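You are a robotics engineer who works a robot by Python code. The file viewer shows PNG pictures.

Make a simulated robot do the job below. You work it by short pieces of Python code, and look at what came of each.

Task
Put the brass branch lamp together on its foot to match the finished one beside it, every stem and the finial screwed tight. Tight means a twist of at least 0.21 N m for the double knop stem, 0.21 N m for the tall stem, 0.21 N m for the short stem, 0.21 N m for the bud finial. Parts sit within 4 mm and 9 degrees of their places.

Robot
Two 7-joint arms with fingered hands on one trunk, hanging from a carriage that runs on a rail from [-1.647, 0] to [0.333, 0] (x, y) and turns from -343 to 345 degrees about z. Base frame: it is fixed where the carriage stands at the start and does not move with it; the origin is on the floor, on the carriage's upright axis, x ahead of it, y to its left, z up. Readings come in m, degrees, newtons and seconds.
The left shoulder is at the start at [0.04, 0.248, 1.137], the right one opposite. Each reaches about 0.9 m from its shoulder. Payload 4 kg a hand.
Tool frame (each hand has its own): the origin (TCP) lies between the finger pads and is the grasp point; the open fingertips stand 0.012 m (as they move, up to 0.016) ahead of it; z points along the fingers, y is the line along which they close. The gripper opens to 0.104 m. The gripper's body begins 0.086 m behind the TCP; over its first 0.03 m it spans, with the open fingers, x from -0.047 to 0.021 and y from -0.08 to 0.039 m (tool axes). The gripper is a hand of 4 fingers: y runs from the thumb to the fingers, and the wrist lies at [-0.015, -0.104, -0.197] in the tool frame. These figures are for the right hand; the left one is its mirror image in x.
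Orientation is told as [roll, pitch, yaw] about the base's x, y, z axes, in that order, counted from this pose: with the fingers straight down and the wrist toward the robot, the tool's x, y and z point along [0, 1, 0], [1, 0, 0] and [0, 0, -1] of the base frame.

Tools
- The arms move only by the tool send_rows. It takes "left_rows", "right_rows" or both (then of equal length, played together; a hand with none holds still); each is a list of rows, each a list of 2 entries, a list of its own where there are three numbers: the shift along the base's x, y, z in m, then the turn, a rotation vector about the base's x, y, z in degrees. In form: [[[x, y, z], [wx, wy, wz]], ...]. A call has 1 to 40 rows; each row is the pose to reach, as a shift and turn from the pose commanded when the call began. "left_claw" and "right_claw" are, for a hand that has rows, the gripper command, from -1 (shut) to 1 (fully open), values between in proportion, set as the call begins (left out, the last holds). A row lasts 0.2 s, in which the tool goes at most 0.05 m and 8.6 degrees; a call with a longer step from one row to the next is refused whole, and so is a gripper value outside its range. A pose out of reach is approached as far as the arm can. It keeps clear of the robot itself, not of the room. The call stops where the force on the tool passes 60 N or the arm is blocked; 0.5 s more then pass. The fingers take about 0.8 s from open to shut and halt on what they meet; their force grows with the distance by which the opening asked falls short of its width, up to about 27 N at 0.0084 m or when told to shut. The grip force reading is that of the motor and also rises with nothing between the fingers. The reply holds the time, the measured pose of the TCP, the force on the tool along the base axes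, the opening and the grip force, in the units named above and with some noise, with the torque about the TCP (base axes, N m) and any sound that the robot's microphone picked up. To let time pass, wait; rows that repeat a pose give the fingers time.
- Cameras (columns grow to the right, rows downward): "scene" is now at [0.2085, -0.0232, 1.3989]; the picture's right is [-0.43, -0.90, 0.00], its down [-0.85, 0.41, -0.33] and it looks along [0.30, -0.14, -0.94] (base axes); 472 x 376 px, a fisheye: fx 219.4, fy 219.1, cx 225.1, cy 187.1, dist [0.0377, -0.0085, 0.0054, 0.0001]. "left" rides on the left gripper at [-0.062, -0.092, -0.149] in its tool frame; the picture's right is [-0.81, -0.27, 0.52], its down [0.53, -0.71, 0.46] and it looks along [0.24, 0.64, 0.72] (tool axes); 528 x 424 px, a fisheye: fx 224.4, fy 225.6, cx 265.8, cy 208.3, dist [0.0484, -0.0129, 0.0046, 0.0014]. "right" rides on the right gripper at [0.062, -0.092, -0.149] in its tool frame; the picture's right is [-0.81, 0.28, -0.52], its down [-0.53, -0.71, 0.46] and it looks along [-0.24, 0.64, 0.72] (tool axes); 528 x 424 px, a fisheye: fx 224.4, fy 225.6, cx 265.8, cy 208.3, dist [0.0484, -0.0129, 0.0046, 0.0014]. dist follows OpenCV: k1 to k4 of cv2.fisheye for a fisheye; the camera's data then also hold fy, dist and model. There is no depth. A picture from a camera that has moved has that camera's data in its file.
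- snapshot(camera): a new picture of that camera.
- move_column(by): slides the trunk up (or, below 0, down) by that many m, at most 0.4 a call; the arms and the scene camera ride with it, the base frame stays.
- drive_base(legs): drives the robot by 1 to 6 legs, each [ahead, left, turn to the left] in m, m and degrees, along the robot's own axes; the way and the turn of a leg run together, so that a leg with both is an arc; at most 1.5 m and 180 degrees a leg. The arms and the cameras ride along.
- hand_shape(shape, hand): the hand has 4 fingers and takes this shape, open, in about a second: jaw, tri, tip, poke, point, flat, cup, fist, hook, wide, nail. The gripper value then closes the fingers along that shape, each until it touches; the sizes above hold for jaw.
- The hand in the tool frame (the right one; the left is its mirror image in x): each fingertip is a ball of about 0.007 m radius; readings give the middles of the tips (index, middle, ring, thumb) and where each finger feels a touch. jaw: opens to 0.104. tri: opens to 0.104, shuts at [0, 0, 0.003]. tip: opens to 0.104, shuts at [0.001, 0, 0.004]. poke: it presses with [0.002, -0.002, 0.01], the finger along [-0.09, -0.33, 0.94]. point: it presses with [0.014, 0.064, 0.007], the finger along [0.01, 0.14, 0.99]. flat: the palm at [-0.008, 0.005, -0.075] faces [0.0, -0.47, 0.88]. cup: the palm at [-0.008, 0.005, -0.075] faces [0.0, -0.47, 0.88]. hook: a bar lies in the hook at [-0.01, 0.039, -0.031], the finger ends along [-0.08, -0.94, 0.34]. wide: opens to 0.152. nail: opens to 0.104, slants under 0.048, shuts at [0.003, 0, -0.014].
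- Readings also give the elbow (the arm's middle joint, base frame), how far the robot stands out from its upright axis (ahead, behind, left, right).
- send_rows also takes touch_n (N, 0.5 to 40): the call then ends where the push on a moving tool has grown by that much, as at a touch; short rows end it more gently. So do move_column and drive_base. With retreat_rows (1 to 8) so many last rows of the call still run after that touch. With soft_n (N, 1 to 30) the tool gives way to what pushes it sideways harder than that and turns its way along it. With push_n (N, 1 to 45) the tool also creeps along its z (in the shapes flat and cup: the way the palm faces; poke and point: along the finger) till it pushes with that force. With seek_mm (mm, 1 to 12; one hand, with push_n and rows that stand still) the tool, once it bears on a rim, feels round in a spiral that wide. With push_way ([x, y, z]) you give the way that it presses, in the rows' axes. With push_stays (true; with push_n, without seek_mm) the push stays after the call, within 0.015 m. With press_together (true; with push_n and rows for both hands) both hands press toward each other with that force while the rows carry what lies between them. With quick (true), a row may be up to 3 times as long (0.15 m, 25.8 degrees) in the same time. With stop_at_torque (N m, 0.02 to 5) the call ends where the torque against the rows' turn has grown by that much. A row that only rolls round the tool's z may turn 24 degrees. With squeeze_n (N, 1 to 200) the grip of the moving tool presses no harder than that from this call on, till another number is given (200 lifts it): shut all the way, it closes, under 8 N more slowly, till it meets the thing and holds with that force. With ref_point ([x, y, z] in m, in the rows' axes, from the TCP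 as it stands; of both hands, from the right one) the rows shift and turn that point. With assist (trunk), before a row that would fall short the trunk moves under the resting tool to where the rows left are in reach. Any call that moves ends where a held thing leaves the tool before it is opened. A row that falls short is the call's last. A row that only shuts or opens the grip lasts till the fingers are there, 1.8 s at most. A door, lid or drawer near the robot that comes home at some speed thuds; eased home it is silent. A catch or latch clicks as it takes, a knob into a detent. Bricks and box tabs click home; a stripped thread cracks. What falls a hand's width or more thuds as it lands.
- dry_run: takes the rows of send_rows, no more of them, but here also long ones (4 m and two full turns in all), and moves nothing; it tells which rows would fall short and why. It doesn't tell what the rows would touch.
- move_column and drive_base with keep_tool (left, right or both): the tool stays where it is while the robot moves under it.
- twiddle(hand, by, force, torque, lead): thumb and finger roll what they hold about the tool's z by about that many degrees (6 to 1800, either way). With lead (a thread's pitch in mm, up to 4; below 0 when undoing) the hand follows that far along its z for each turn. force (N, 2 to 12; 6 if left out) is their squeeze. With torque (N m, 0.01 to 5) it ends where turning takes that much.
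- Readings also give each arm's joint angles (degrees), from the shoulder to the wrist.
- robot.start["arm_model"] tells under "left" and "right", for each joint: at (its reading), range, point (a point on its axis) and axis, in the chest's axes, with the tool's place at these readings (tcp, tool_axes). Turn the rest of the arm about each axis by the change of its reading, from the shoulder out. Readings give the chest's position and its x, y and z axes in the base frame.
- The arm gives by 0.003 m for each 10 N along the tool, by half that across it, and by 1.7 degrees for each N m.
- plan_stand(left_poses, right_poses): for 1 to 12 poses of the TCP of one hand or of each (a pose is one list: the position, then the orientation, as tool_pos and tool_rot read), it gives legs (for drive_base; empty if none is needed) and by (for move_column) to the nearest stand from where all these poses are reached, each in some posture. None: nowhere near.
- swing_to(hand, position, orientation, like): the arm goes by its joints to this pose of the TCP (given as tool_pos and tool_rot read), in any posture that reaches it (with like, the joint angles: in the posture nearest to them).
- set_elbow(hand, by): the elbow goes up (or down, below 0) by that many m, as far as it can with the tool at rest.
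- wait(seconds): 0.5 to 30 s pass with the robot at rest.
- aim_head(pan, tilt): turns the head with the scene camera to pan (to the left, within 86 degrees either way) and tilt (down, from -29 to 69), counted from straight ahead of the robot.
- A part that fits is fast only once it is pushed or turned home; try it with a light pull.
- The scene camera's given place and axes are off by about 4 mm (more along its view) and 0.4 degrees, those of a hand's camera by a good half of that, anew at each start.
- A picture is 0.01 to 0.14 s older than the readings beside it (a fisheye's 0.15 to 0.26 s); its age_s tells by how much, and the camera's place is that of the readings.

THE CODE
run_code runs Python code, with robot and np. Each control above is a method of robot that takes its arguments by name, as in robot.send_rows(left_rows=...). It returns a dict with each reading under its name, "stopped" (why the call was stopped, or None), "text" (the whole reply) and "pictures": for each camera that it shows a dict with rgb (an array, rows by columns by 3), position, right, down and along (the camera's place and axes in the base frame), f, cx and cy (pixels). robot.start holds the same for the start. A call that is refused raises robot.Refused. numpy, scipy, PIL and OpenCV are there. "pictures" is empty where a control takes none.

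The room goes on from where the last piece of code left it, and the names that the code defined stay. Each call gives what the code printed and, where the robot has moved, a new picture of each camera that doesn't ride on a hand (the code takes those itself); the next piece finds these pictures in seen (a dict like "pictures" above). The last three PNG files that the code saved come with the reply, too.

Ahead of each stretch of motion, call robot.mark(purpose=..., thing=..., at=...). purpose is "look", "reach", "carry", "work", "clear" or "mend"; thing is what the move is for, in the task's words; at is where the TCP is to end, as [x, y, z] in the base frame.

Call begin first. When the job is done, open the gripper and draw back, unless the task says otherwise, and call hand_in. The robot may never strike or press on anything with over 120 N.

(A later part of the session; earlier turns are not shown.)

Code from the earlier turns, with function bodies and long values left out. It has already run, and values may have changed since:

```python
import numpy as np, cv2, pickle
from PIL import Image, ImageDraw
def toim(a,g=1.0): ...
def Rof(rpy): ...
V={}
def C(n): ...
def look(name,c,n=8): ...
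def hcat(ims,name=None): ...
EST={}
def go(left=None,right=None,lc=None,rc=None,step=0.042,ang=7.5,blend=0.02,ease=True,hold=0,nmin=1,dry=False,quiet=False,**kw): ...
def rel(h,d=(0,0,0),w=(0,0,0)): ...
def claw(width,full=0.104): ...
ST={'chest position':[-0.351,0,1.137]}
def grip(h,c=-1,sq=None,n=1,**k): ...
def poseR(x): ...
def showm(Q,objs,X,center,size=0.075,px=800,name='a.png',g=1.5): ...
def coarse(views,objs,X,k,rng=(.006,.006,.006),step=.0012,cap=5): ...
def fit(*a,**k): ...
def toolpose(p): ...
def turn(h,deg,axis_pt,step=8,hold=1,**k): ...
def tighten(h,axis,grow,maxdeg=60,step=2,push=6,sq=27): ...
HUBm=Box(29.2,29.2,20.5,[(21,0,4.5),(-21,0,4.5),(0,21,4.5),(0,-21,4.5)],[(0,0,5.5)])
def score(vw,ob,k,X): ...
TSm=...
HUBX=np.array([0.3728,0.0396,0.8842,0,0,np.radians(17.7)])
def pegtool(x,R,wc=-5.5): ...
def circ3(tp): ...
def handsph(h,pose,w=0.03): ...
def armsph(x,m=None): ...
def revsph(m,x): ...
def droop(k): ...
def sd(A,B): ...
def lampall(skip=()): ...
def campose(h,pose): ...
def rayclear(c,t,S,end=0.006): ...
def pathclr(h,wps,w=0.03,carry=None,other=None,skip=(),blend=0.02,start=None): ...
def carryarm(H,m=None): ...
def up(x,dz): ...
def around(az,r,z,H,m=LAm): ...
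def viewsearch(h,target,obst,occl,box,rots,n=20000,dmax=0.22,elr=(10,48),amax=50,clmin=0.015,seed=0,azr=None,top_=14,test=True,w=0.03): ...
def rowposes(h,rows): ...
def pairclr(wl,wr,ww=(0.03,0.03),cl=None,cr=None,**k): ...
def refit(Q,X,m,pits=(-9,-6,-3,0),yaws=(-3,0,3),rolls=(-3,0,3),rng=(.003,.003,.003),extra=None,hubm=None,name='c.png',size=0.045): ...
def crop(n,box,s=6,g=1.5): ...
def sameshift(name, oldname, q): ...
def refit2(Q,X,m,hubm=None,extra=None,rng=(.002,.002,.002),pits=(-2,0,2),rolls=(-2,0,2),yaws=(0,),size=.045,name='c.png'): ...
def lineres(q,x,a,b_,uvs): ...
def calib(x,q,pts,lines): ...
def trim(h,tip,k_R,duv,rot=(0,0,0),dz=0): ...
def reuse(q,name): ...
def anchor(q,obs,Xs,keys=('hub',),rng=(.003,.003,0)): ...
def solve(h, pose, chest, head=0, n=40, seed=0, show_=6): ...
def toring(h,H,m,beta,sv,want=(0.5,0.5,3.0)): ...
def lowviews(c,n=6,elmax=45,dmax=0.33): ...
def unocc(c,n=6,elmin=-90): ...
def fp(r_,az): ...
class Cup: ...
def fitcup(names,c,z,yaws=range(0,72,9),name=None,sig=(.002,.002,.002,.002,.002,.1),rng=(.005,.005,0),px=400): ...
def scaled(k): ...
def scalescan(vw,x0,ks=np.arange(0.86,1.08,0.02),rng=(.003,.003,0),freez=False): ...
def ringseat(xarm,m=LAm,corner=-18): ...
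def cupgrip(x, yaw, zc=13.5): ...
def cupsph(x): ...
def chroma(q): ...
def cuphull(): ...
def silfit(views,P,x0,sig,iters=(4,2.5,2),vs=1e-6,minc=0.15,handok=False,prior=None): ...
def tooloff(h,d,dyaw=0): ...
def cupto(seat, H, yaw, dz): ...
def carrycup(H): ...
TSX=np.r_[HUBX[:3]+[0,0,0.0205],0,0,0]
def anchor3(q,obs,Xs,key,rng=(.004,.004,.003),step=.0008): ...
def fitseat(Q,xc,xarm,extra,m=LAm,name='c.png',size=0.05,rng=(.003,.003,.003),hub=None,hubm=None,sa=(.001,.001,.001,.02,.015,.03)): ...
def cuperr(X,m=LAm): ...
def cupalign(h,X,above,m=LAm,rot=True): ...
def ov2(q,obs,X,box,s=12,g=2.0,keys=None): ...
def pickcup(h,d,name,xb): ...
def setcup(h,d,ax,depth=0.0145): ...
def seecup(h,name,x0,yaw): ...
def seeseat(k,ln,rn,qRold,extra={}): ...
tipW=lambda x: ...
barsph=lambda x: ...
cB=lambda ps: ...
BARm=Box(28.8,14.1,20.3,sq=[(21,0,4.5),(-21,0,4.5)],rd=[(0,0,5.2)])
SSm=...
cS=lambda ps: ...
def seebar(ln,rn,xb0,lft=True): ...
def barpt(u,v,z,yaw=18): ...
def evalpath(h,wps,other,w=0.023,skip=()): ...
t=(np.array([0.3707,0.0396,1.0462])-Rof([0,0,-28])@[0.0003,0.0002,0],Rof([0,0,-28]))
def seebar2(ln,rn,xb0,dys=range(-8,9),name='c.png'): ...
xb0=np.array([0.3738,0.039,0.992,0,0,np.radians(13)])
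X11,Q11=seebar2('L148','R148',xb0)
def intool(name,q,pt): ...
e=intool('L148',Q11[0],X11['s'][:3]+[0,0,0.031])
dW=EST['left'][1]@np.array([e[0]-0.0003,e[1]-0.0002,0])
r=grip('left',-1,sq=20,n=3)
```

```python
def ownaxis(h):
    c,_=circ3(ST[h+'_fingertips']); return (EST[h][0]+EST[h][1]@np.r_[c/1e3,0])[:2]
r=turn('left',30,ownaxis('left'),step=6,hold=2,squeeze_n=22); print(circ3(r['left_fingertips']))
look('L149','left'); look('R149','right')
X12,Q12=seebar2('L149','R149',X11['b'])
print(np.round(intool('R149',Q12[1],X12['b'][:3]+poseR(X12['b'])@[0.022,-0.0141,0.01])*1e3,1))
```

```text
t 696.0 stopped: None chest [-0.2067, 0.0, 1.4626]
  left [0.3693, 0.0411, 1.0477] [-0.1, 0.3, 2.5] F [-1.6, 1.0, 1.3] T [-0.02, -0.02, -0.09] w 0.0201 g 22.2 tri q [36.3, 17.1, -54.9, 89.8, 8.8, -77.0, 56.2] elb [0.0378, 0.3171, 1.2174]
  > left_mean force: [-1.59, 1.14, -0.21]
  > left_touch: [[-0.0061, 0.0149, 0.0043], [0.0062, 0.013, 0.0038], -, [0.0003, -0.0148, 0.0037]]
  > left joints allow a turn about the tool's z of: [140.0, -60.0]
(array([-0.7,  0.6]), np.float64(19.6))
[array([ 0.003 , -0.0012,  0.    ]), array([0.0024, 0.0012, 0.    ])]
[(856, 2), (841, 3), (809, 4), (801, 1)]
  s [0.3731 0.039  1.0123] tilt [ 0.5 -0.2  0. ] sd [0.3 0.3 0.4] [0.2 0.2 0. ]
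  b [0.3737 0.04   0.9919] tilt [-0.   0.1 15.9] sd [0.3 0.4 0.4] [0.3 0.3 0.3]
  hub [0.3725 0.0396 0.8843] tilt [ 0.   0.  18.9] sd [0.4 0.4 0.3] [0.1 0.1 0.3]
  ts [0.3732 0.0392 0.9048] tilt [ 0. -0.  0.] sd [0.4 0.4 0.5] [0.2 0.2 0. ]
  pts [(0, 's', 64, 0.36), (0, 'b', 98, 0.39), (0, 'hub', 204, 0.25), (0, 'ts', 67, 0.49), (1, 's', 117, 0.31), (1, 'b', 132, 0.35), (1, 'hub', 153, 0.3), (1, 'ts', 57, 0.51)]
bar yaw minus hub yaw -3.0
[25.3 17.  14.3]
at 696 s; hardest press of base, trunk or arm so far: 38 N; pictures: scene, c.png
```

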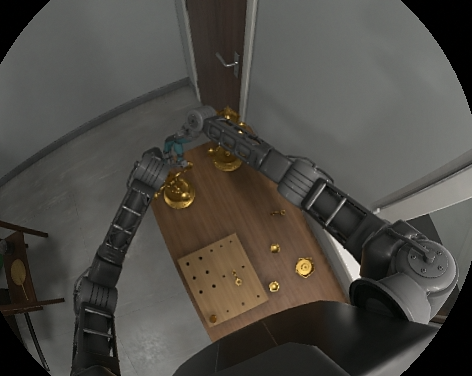

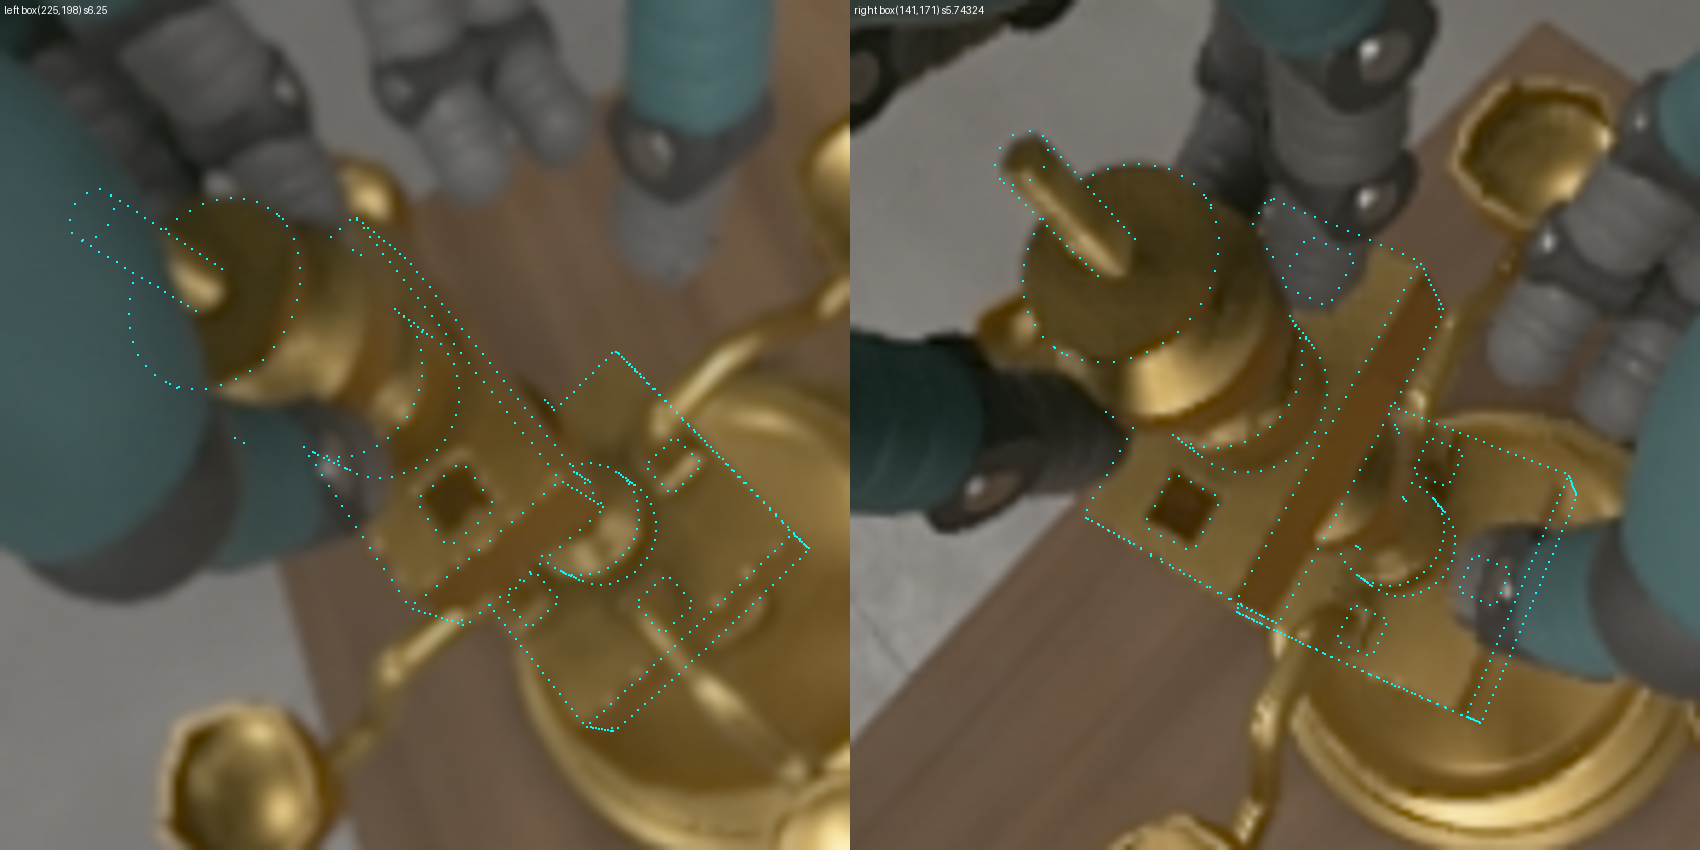

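```python
def blink(n1,n2,box,s=4):
    a=np.array(toim(C(n1)['rgb'],1.5).crop(box).convert('L'),float); b=np.array(toim(C(n2)['rgb'],1.5).crop(box).convert('L'),float)
    im=Image.fromarray(np.clip(np.stack([a,b,b],-1),0,255).astype(np.uint8)); return im.resize((im.width*s,im.height*s),Image.BICUBIC)
hcat([blink('R148','R149',(120,150,340,400)),crop('R149',(120,150,340,400),4)],'c.png')
print([np.round(C(n)['position'],4) for n in('R147','R148','R149')])
```

```text
[array([ 0.3671, -0.0499,  1.1883]), array([ 0.3693, -0.0493,  1.1884]), array([ 0.3691, -0.049 ,  1.1883])]
at 696 s; hardest press of base, trunk or arm so far: 38 N; pictures: c.png
```

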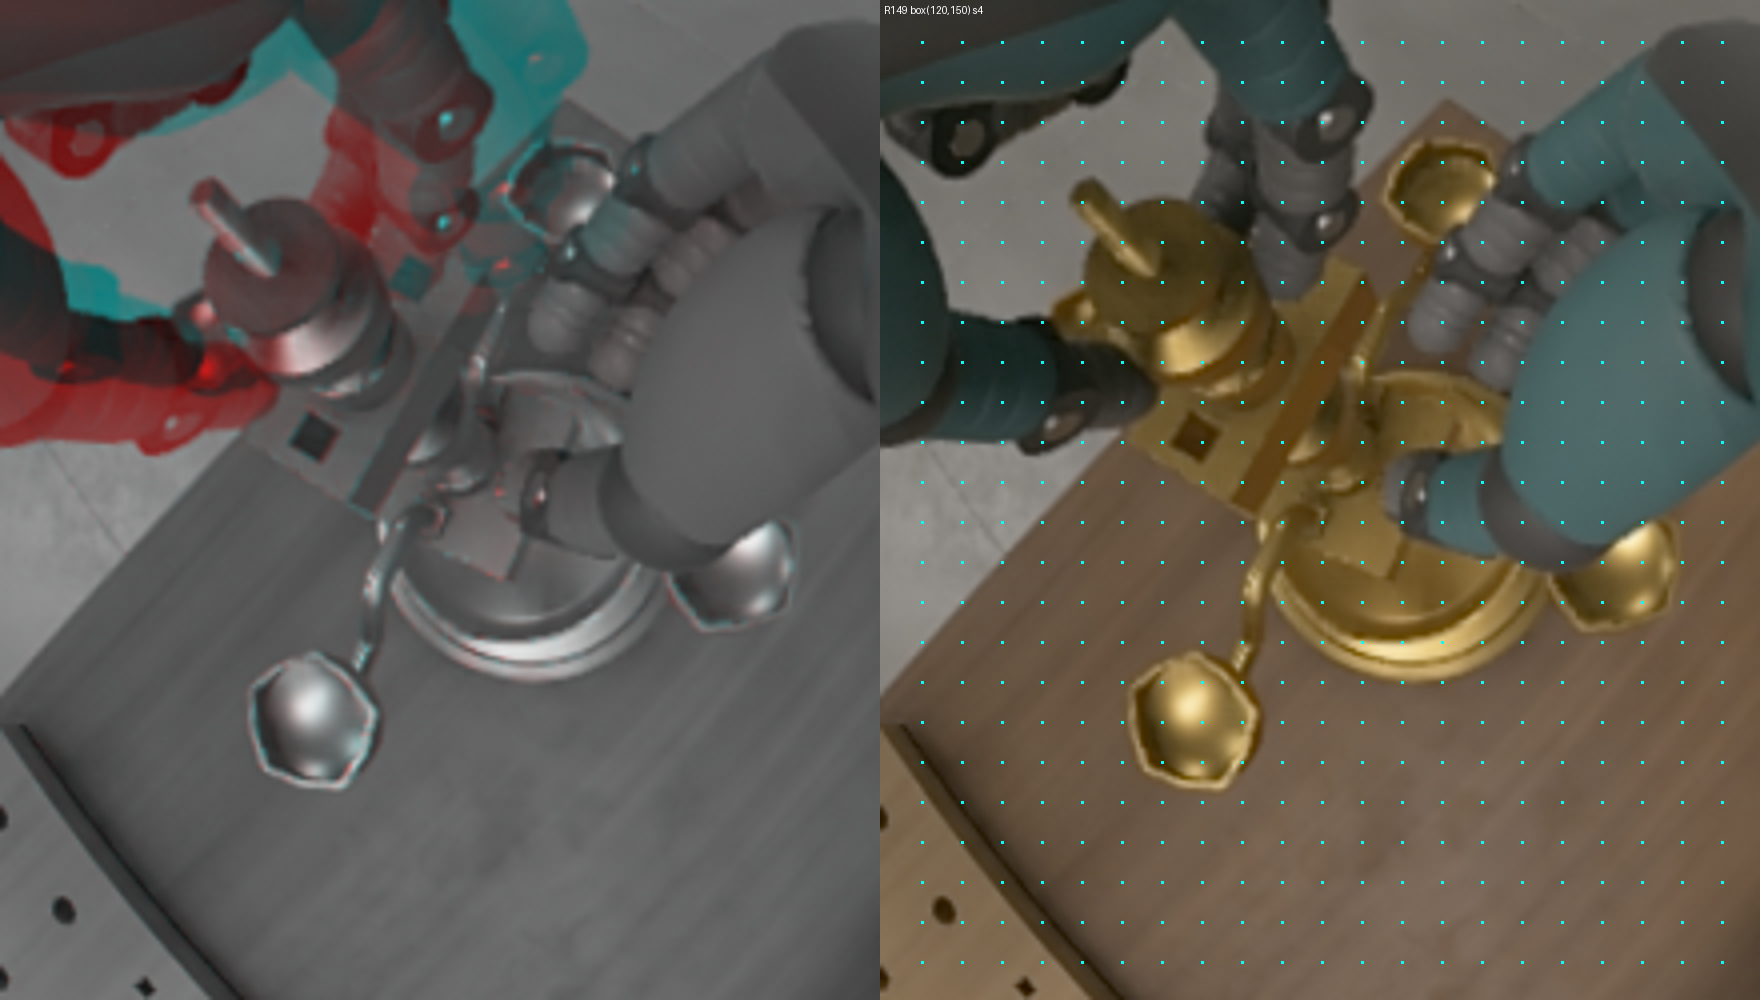

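```python
dW=EST['right'][1]@(np.array([25.0,16.6,14.2])-[8.8,18.1,4.2])/1e3; nv=np.array([-np.sin(np.radians(17)),np.cos(np.radians(17)),0]); print(dW,dW@nv)
d=dW-nv*0.007+nv*0.0015; print(d)
robot.mark(purpose='mend',thing='turn the bar hub back into line',at=[float(v) for v in EST['right'][0]+d])
r=go(right=[rel('right',d)],step=0.004,touch_n=2.5,hold=2)
look('L150','left'); look('R150','right')
X13,Q13=seebar2('L150','R150',X12['b'],dys=range(-3,9))
print(np.round(intool('R150',Q13[1],X13['b'][:3]+poseR(X13['b'])@[0.022,-0.0141,0.01])*1e3,1))
```

```text
[-0.0095  0.0165  0.0009] 0.01859634149905318
[-0.0079  0.0113  0.0009]
t 697.8 stopped: stopped in row 6 (right hand): the force on the tool changed by as much as was asked; the commanded pose now lies on the row's line, as far along as the tool got chest [-0.2066, -0.0001, 1.4626]
  right [0.3867, 0.0085, 1.0076] [33.2, 17.0, 26.0] F [-1.0, -1.2, 0.0] T [0.0, 0.0, 0.01] w 0.024 g 0.1 tri q [43.3, 5.5, -40.0, 51.2, 58.9, -63.8, 7.5] elb [0.0702, -0.2609, 1.2412]
  > right_touch: [[0.0129, 0.0189, 0.0123], -, -, -]
  > right joints allow a turn about the tool's z of: [70.0, -30.0]
  > stopped in row 6 (right hand): the force on the tool changed by as much as was asked; the commanded pose now lies on the row's line, as far along as the tool got
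[array([ 0.003 , -0.0006,  0.    ]), array([0.0024, 0.0012, 0.    ])]
[(789, -1), (784, 0), (776, 1), (769, -2)]
  s [0.3728 0.0391 1.0125] tilt [ 0.3 -0.1  0. ] sd [0.3 0.3 0.4] [0.2 0.2 0. ]
  b [0.3737 0.0407 0.9915] tilt [ 0.1  0.  14.9] sd [0.3 0.3 0.4] [0.3 0.3 0.3]
  hub [0.3728 0.0398 0.8843] tilt [ 0.  -0.  18.3] sd [0.4 0.4 0.3] [0.1 0.1 0.3]
  ts [0.3732 0.0393 0.9047] tilt [0. 0. 0.] sd [0.4 0.4 0.5] [0.2 0.2 0. ]
  pts [(0, 's', 57, 0.5), (0, 'b', 102, 0.32), (0, 'hub', 201, 0.24), (0, 'ts', 59, 0.52), (1, 's', 114, 0.41), (1, 'b', 130, 0.23), (1, 'hub', 144, 0.31), (1, 'ts', 38, 0.26)]
bar yaw minus hub yaw -3.3
[15.  19.4  9.2]
at 699 s; hardest press of base, trunk or arm so far: 38 N; pictures: scene, c.png
```

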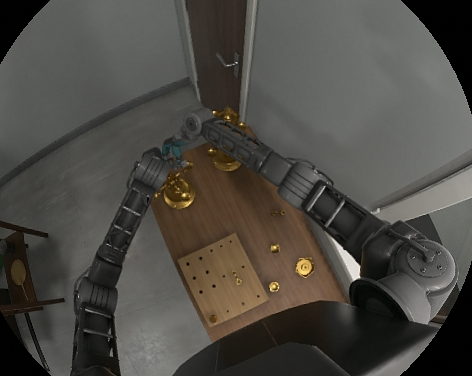

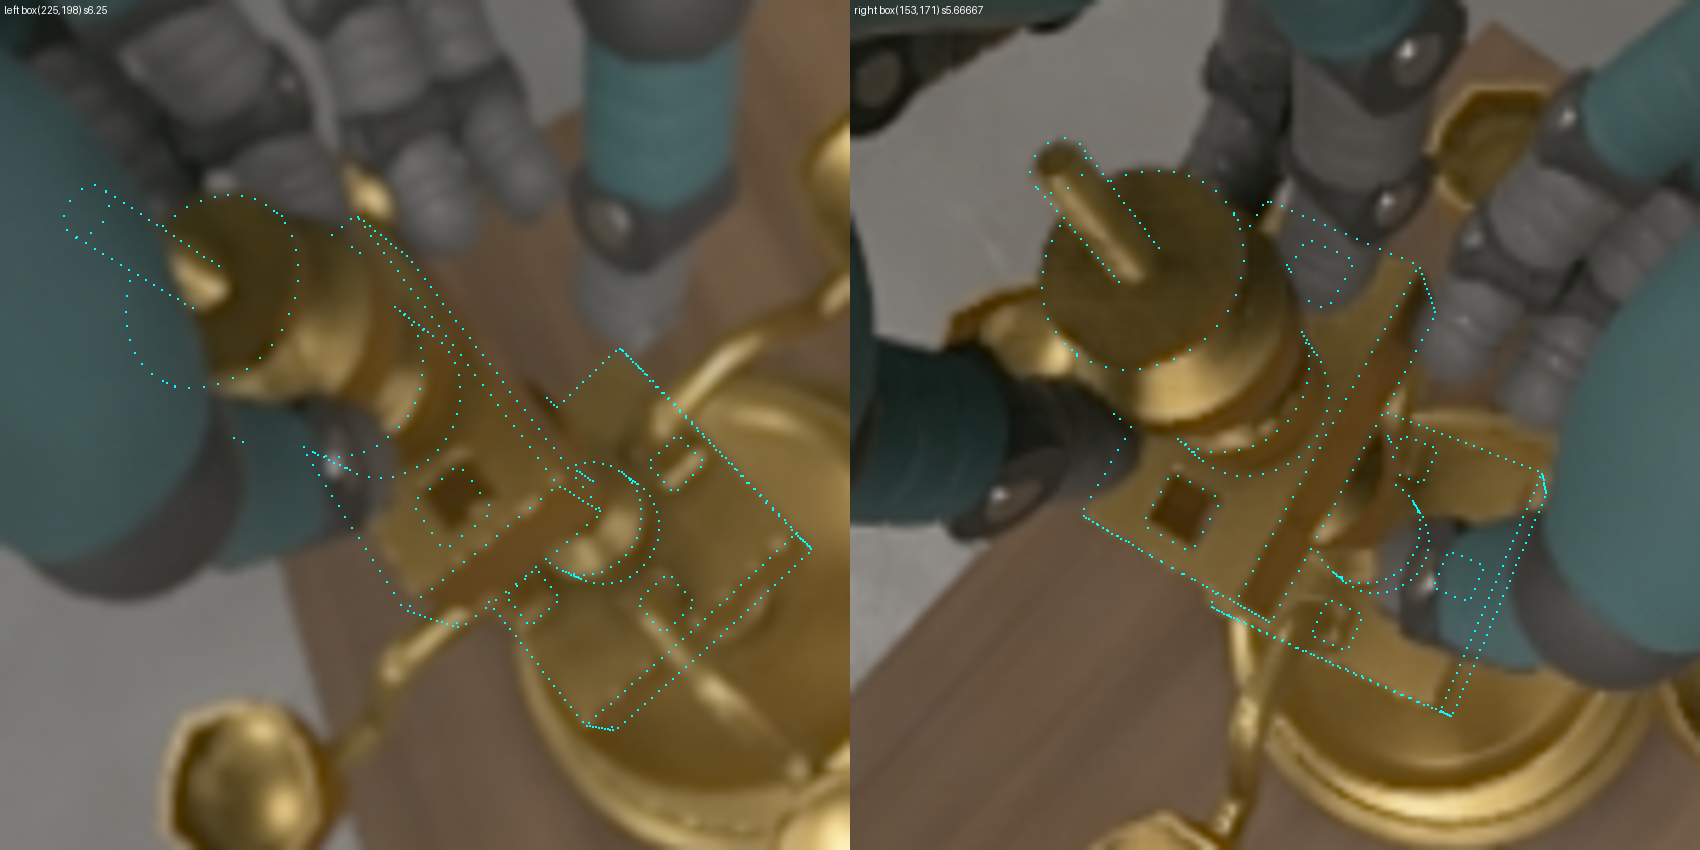

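```python
r=go(right=[rel('right',nv*0.0025)],step=0.0013,hold=3)
print(r['left_force'],r['left_torque'])
look('L151','left'); look('R151','right')
X14,Q14=seebar2('L151','R151',X13['b'],dys=range(-2,9))
```

```text
t 703.5 stopped: None chest [-0.2064, -0.0004, 1.4626]
  right [0.387, 0.0088, 1.0084] [33.0, 17.1, 25.8] F [2.8, -3.0, -0.2] T [-0.05, -0.04, -0.05] w 0.0238 g 0.1 tri q [43.2, 5.4, -40.0, 51.4, 58.7, -63.7, 7.8] elb [0.0708, -0.2641, 1.2411]
  > right_mean force: [1.79, -3.19, -0.14]
  > right_touch: [[0.0123, 0.0179, 0.0121], -, -, -]
  > right joints allow a turn about the tool's z of: [70.0, -30.0]
[-1.2, 1.7, 0.1] [0.0, 0.02, 0.04]
[array([ 0.003 , -0.0006,  0.    ]), array([0.0024, 0.0006, 0.    ])]
[(797, 1), (789, 0), (784, 2), (775, -2)]
  s [0.3732 0.0388 1.0119] tilt [ 0.  -0.3  0. ] sd [0.3 0.3 0.4] [0.2 0.2 0. ]
  b [0.374  0.0396 0.9914] tilt [ 0.1  0.  15.5] sd [0.3 0.3 0.4] [0.2 0.3 0.2]
  hub [0.3725 0.0406 0.8843] tilt [ 0.  -0.  18.5] sd [0.4 0.4 0.3] [0.1 0.1 0.2]
  ts [0.3726 0.0396 0.9047] tilt [-0.  0.  0.] sd [0.4 0.4 0.5] [0.2 0.2 0. ]
  pts [(0, 's', 61, 0.28), (0, 'b', 126, 0.29), (0, 'hub', 195, 0.25), (0, 'ts', 57, 0.37), (1, 's', 113, 0.32), (1, 'b', 129, 0.25), (1, 'hub', 145, 0.29), (1, 'ts', 42, 0.45)]
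bar yaw minus hub yaw -3.0
at 705 s; hardest press of base, trunk or arm so far: 38 N; pictures: scene, c.png
```

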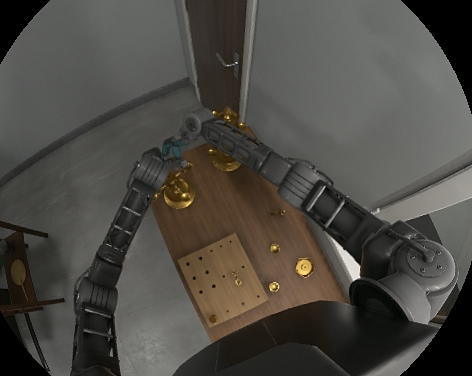

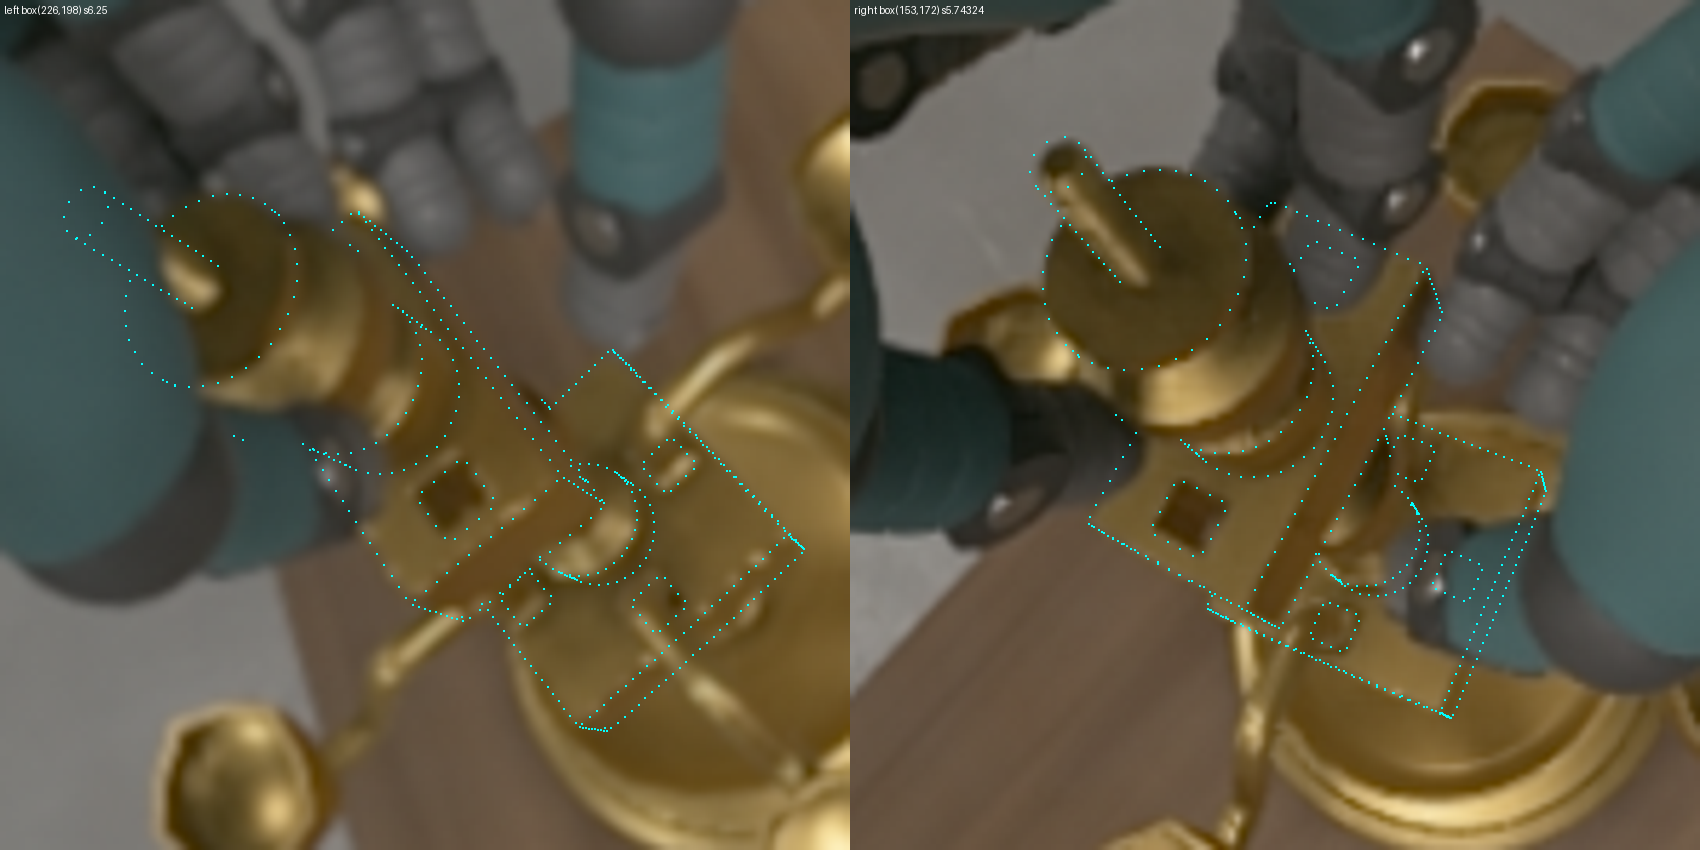

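```python
RH=handsph('right',(np.array(ST['right_tool_pos']),Rof(ST['right_tool_rot'])),0.023)
for y in(-60,-45,-30,-15,0,10,20,30,40): print(y,[round(sd(handsph('left',(np.array([0.3707,0.040,1.047]),Rof([0,0,y])),w),RH),3) for w in(0.021,0.046)])
```

```text
-60 [np.float64(0.01), np.float64(0.002)]
-45 [np.float64(0.015), np.float64(0.012)]
-30 [np.float64(0.021), np.float64(0.015)]
-15 [np.float64(0.025), np.float64(0.015)]
0 [np.float64(0.025), np.float64(0.017)]
10 [np.float64(0.025), np.float64(0.019)]
20 [np.float64(0.01), np.float64(0.01)]
30 [np.float64(-0.005), np.float64(-0.005)]
40 [np.float64(-0.017), np.float64(-0.017)]
at 705 s; hardest press of base, trunk or arm so far: 38 N; pictures: none, as the robot has not moved
```

```python
robot.mark(purpose='mend',thing='ease the short stem to free the bar hub',at=[float(v) for v in EST['left'][0]])
r=turn('left',12,ownaxis('left'),step=4,hold=2,squeeze_n=22); print(circ3(r['left_fingertips']), r['right_force'], r.get('right_touch'))
look('L152','left'); look('R152','right')
X15,Q15=seebar2('L152','R152',X14['b'],dys=range(-2,9))
```

```text
t 705.7 stopped: None chest [-0.2063, -0.0004, 1.4626]
  left [0.3702, 0.0392, 1.0461] [-0.3, 0.2, 14.5] F [0.8, 1.6, 0.3] T [0.04, -0.03, -0.07] w 0.0205 g 21.6 tri q [35.6, 13.1, -53.9, 87.7, 2.4, -83.9, 65.9] elb [0.0364, 0.2947, 1.2113]
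  > left_mean force: [1.15, 0.67, 0.29]
  > left_touch: [[-0.0073, 0.0133, 0.0026], [0.007, 0.014, 0.0036], -, [0.0018, -0.0152, 0.0034]]
  > left joints allow a turn about the tool's z of: [150.0, -30.0]
(array([0.6, 0. ]), np.float64(19.6)) [1.0, -4.0, 0.1] [[0.0129, 0.019, 0.0115], None, None, None]
[array([0.0042, 0.    , 0.    ]), array([0.0036, 0.    , 0.    ])]
[(813, 2), (800, 1), (792, 3), (774, 0)]
  s [0.3733 0.039  1.0119] tilt [ 0.  -0.3  0. ] sd [0.3 0.3 0.4] [0.2 0.2 0. ]
  b [0.3741 0.0398 0.9915] tilt [ 0.1 -0.1 17.3] sd [0.3 0.4 0.4] [0.3 0.3 0.3]
  hub [0.3726 0.0402 0.8842] tilt [ 0.  -0.  18.1] sd [0.4 0.4 0.3] [0.1 0.1 0.3]
  ts [0.3724 0.0397 0.9048] tilt [0. 0. 0.] sd [0.4 0.4 0.5] [0.2 0.2 0. ]
  pts [(0, 's', 61, 0.37), (0, 'b', 122, 0.28), (0, 'hub', 177, 0.47), (0, 'ts', 59, 0.35), (1, 's', 113, 0.4), (1, 'b', 125, 0.27), (1, 'hub', 151, 0.33), (1, 'ts', 38, 0.23)]
bar yaw minus hub yaw -0.9
at 707 s; hardest press of base, trunk or arm so far: 38 N; pictures: scene, c.png
```

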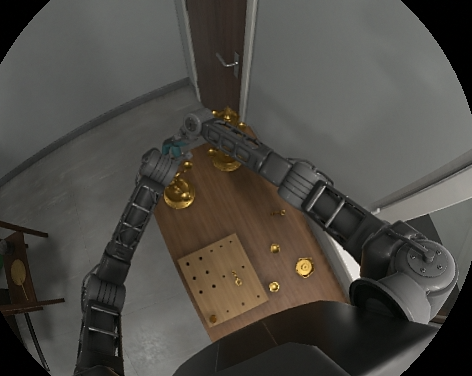

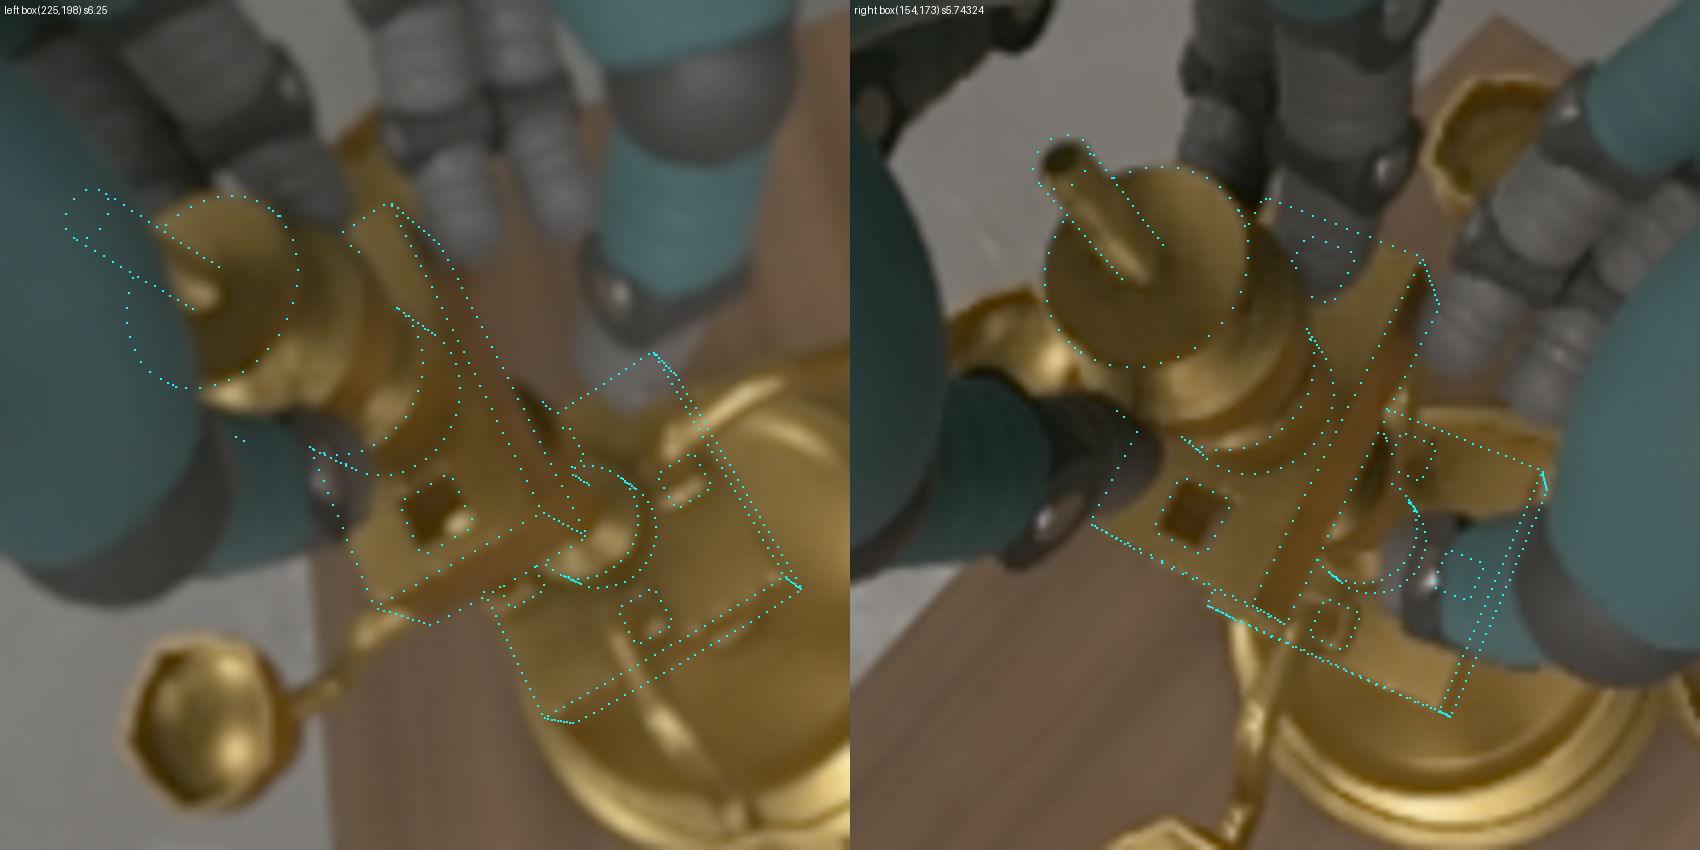

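```python
robot.mark(purpose='work',thing='tighten the short stem with the bar hub held',at=[float(v) for v in EST['left'][0]])
r=tighten('left',ownaxis('left'),0.34,maxdeg=57,step=3,push=None,sq=27); print(circ3(r['left_fingertips']), r['right_force'], r.get('right_touch'))
look('L153','left'); look('R153','right')
X16,Q16=seebar2('L153','R153',X15['b'],dys=range(-6,4))
```

```text
t 711.8 stopped: None chest [-0.2062, -0.0004, 1.4636]
  left [0.3705, 0.0407, 1.0467] [0.1, 0.3, -42.2] F [0.4, 3.2, 0.1] T [0.05, -0.02, 0.29] w 0.019 g 27.1 tri q [42.1, 26.3, -58.0, 87.0, 43.9, -55.9, 6.8] elb [0.05, 0.3678, 1.2473]
  > left_touch: [[-0.0057, 0.0147, 0.0042], [0.0074, 0.0125, 0.0041], -, [0.0005, -0.0145, 0.0032]]
  > left joints allow a turn about the tool's z of: [90.0, -90.0]
(array([ 0.3, -0.2]), np.float64(19.3)) [0.7, -4.7, -0.2] [[0.0126, 0.0179, 0.0123], None, None, None]
[array([ 0.0054, -0.0018,  0.    ]), array([0.0024, 0.0006, 0.    ])]
[(662, -2), (657, -3), (657, -4), (652, -1)]
  s [0.3729 0.039  1.0124] tilt [-0.  -0.2 -0. ] sd [0.3 0.3 0.4] [0.2 0.2 0. ]
  b [0.3739 0.0407 0.9913] tilt [ 0.1 -0.1 14.7] sd [0.3 0.4 0.4] [0.3 0.3 0.4]
  hub [0.373  0.0398 0.8843] tilt [ 0.  -0.  17.9] sd [0.4 0.4 0.3] [0.1 0.1 0.3]
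  ts [0.3729 0.0392 0.9048] tilt [-0. -0.  0.] sd [0.4 0.4 0.5] [0.2 0.2 0. ]
  pts [(0, 's', 60, 0.34), (0, 'b', 77, 0.32), (0, 'hub', 186, 0.36), (0, 'ts', 53, 0.4), (1, 's', 95, 0.29), (1, 'b', 106, 0.2), (1, 'hub', 140, 0.41), (1, 'ts', 35, 0.36)]
bar yaw minus hub yaw -3.2
at 713 s; hardest press of base, trunk or arm so far: 38 N; pictures: scene, c.png
```

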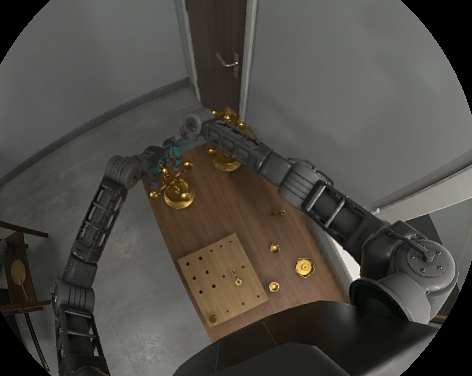

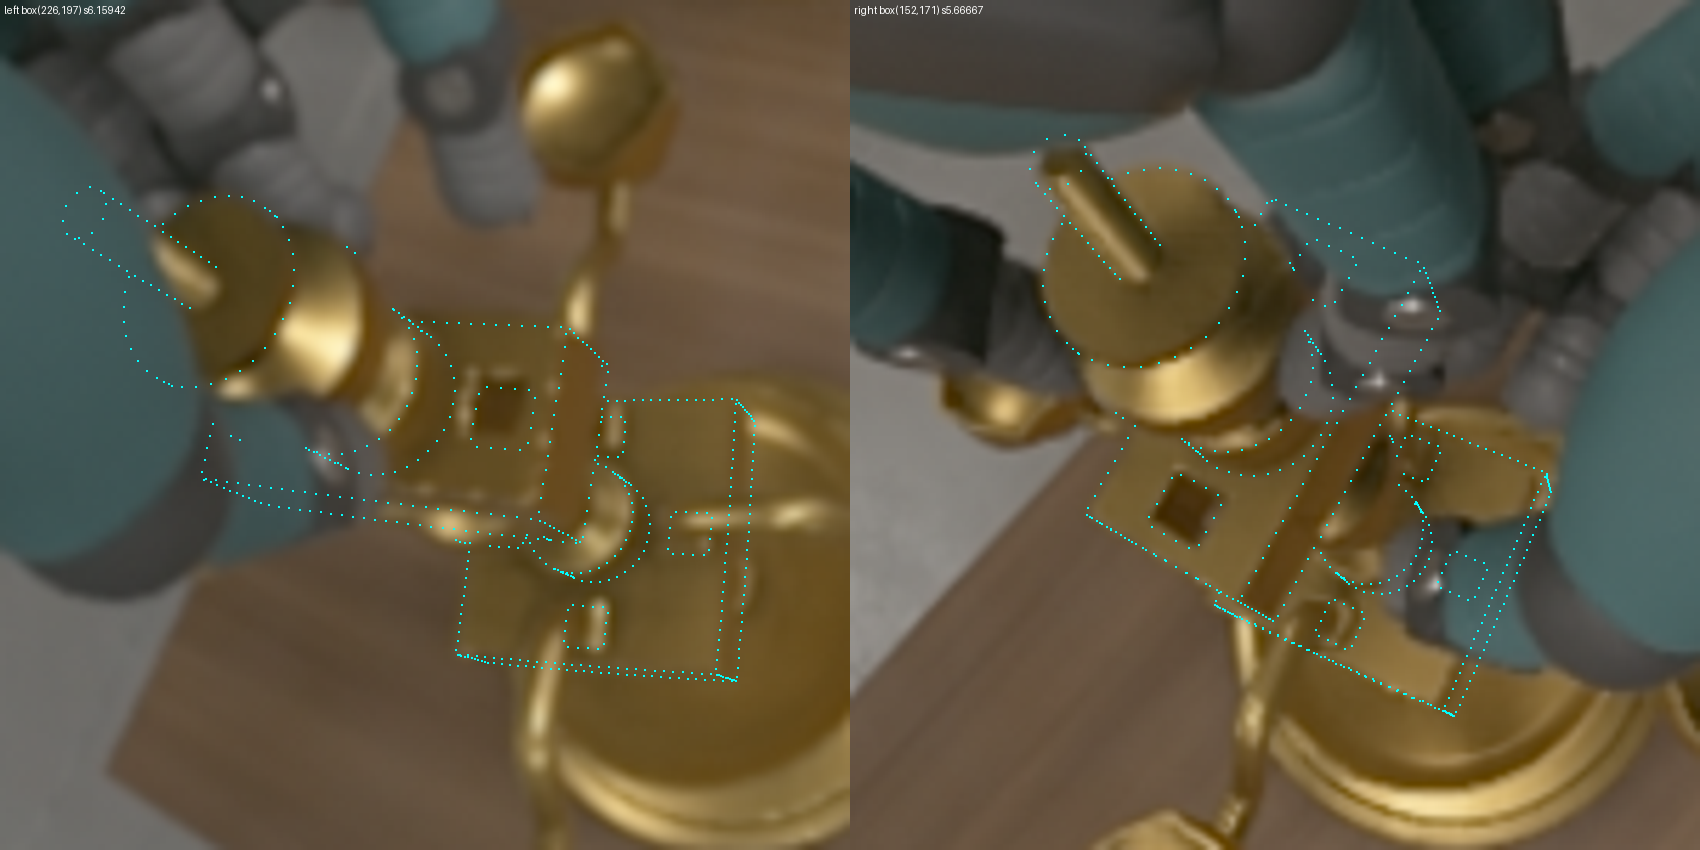

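```python
r=tighten('left',ownaxis('left'),0.07,maxdeg=3,step=1,push=None,sq=27); print(r['right_force'])
robot.mark(purpose='clear',thing='bar hub',at=[float(v) for v in EST['right'][0]-nv*0.014])
r=go(right=[rel('right',-nv*0.014)],step=0.007,hold=2); print(r['left_torque'],r['left_force'])
look('L154','left'); look('R154','right')
X17,Q17=seebar2('L154','R154',X16['b'],dys=range(-6,4))
```

```text
t 716.9 stopped: None chest [-0.206, -0.0007, 1.4636]
  left [0.3701, 0.0405, 1.0465] [0.1, 0.4, -45.1] F [3.4, 1.2, 0.1] T [0.01, -0.05, 0.29] w 0.0197 g 27.4 tri q [42.7, 26.5, -58.3, 86.3, 46.8, -55.5, 2.8] elb [0.0493, 0.3689, 1.2512]
  > left_touch: [[-0.0069, 0.0125, 0.0031], [0.0068, 0.0148, 0.0031], -, [0.0017, -0.0147, 0.0029]]
  > left joints allow a turn about the tool's z of: [90.0, -90.0]
[-1.0, -5.0, 1.4]
t 719.0 stopped: None chest [-0.206, -0.0003, 1.4636]
  right [0.3901, -0.0035, 1.0089] [33.2, 17.0, 25.9] F [-0.5, -1.0, 0.6] T [0.0, 0.03, -0.01] w 0.0237 g 0.0 tri q [43.2, 6.3, -39.3, 51.3, 59.5, -64.2, 6.3] elb [0.0707, -0.267, 1.242]
  > right_mean force: [-0.17, 0.05, 0.1]
  > right joints allow a turn about the tool's z of: [70.0, -30.0]
[-0.02, -0.07, 0.17] [3.5, 0.5, 0.2]
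[array([ 0.0048, -0.003 ,  0.    ]), array([0.0042, 0.0006, 0.    ])]
[(719, -2), (712, -3), (702, -1), (667, -4)]
  s [0.3728 0.0389 1.0122] tilt [-0.1 -0.  -0. ] sd [0.3 0.3 0.4] [0.2 0.2 0. ]
  b [0.3739 0.0404 0.9911] tilt [ 0.  -0.1 10.6] sd [0.3 0.3 0.4] [0.3 0.3 0.4]
  hub [0.3729 0.0394 0.8842] tilt [ 0.  -0.  17.2] sd [0.4 0.4 0.3] [0.1 0.1 0.3]
  ts [0.3733 0.0401 0.905 ] tilt [ 0. -0.  0.] sd [0.4 0.4 0.5] [0.2 0.2 0. ]
  pts [(0, 's', 68, 0.54), (0, 'b', 80, 0.29), (0, 'hub', 171, 0.37), (0, 'ts', 58, 0.37), (1, 's', 88, 0.25), (1, 'b', 96, 0.26), (1, 'hub', 153, 0.27), (1, 'ts', 67, 0.43)]
bar yaw minus hub yaw -6.6
at 719 s; hardest press of base, trunk or arm so far: 38 N; pictures: scene, c.png
```

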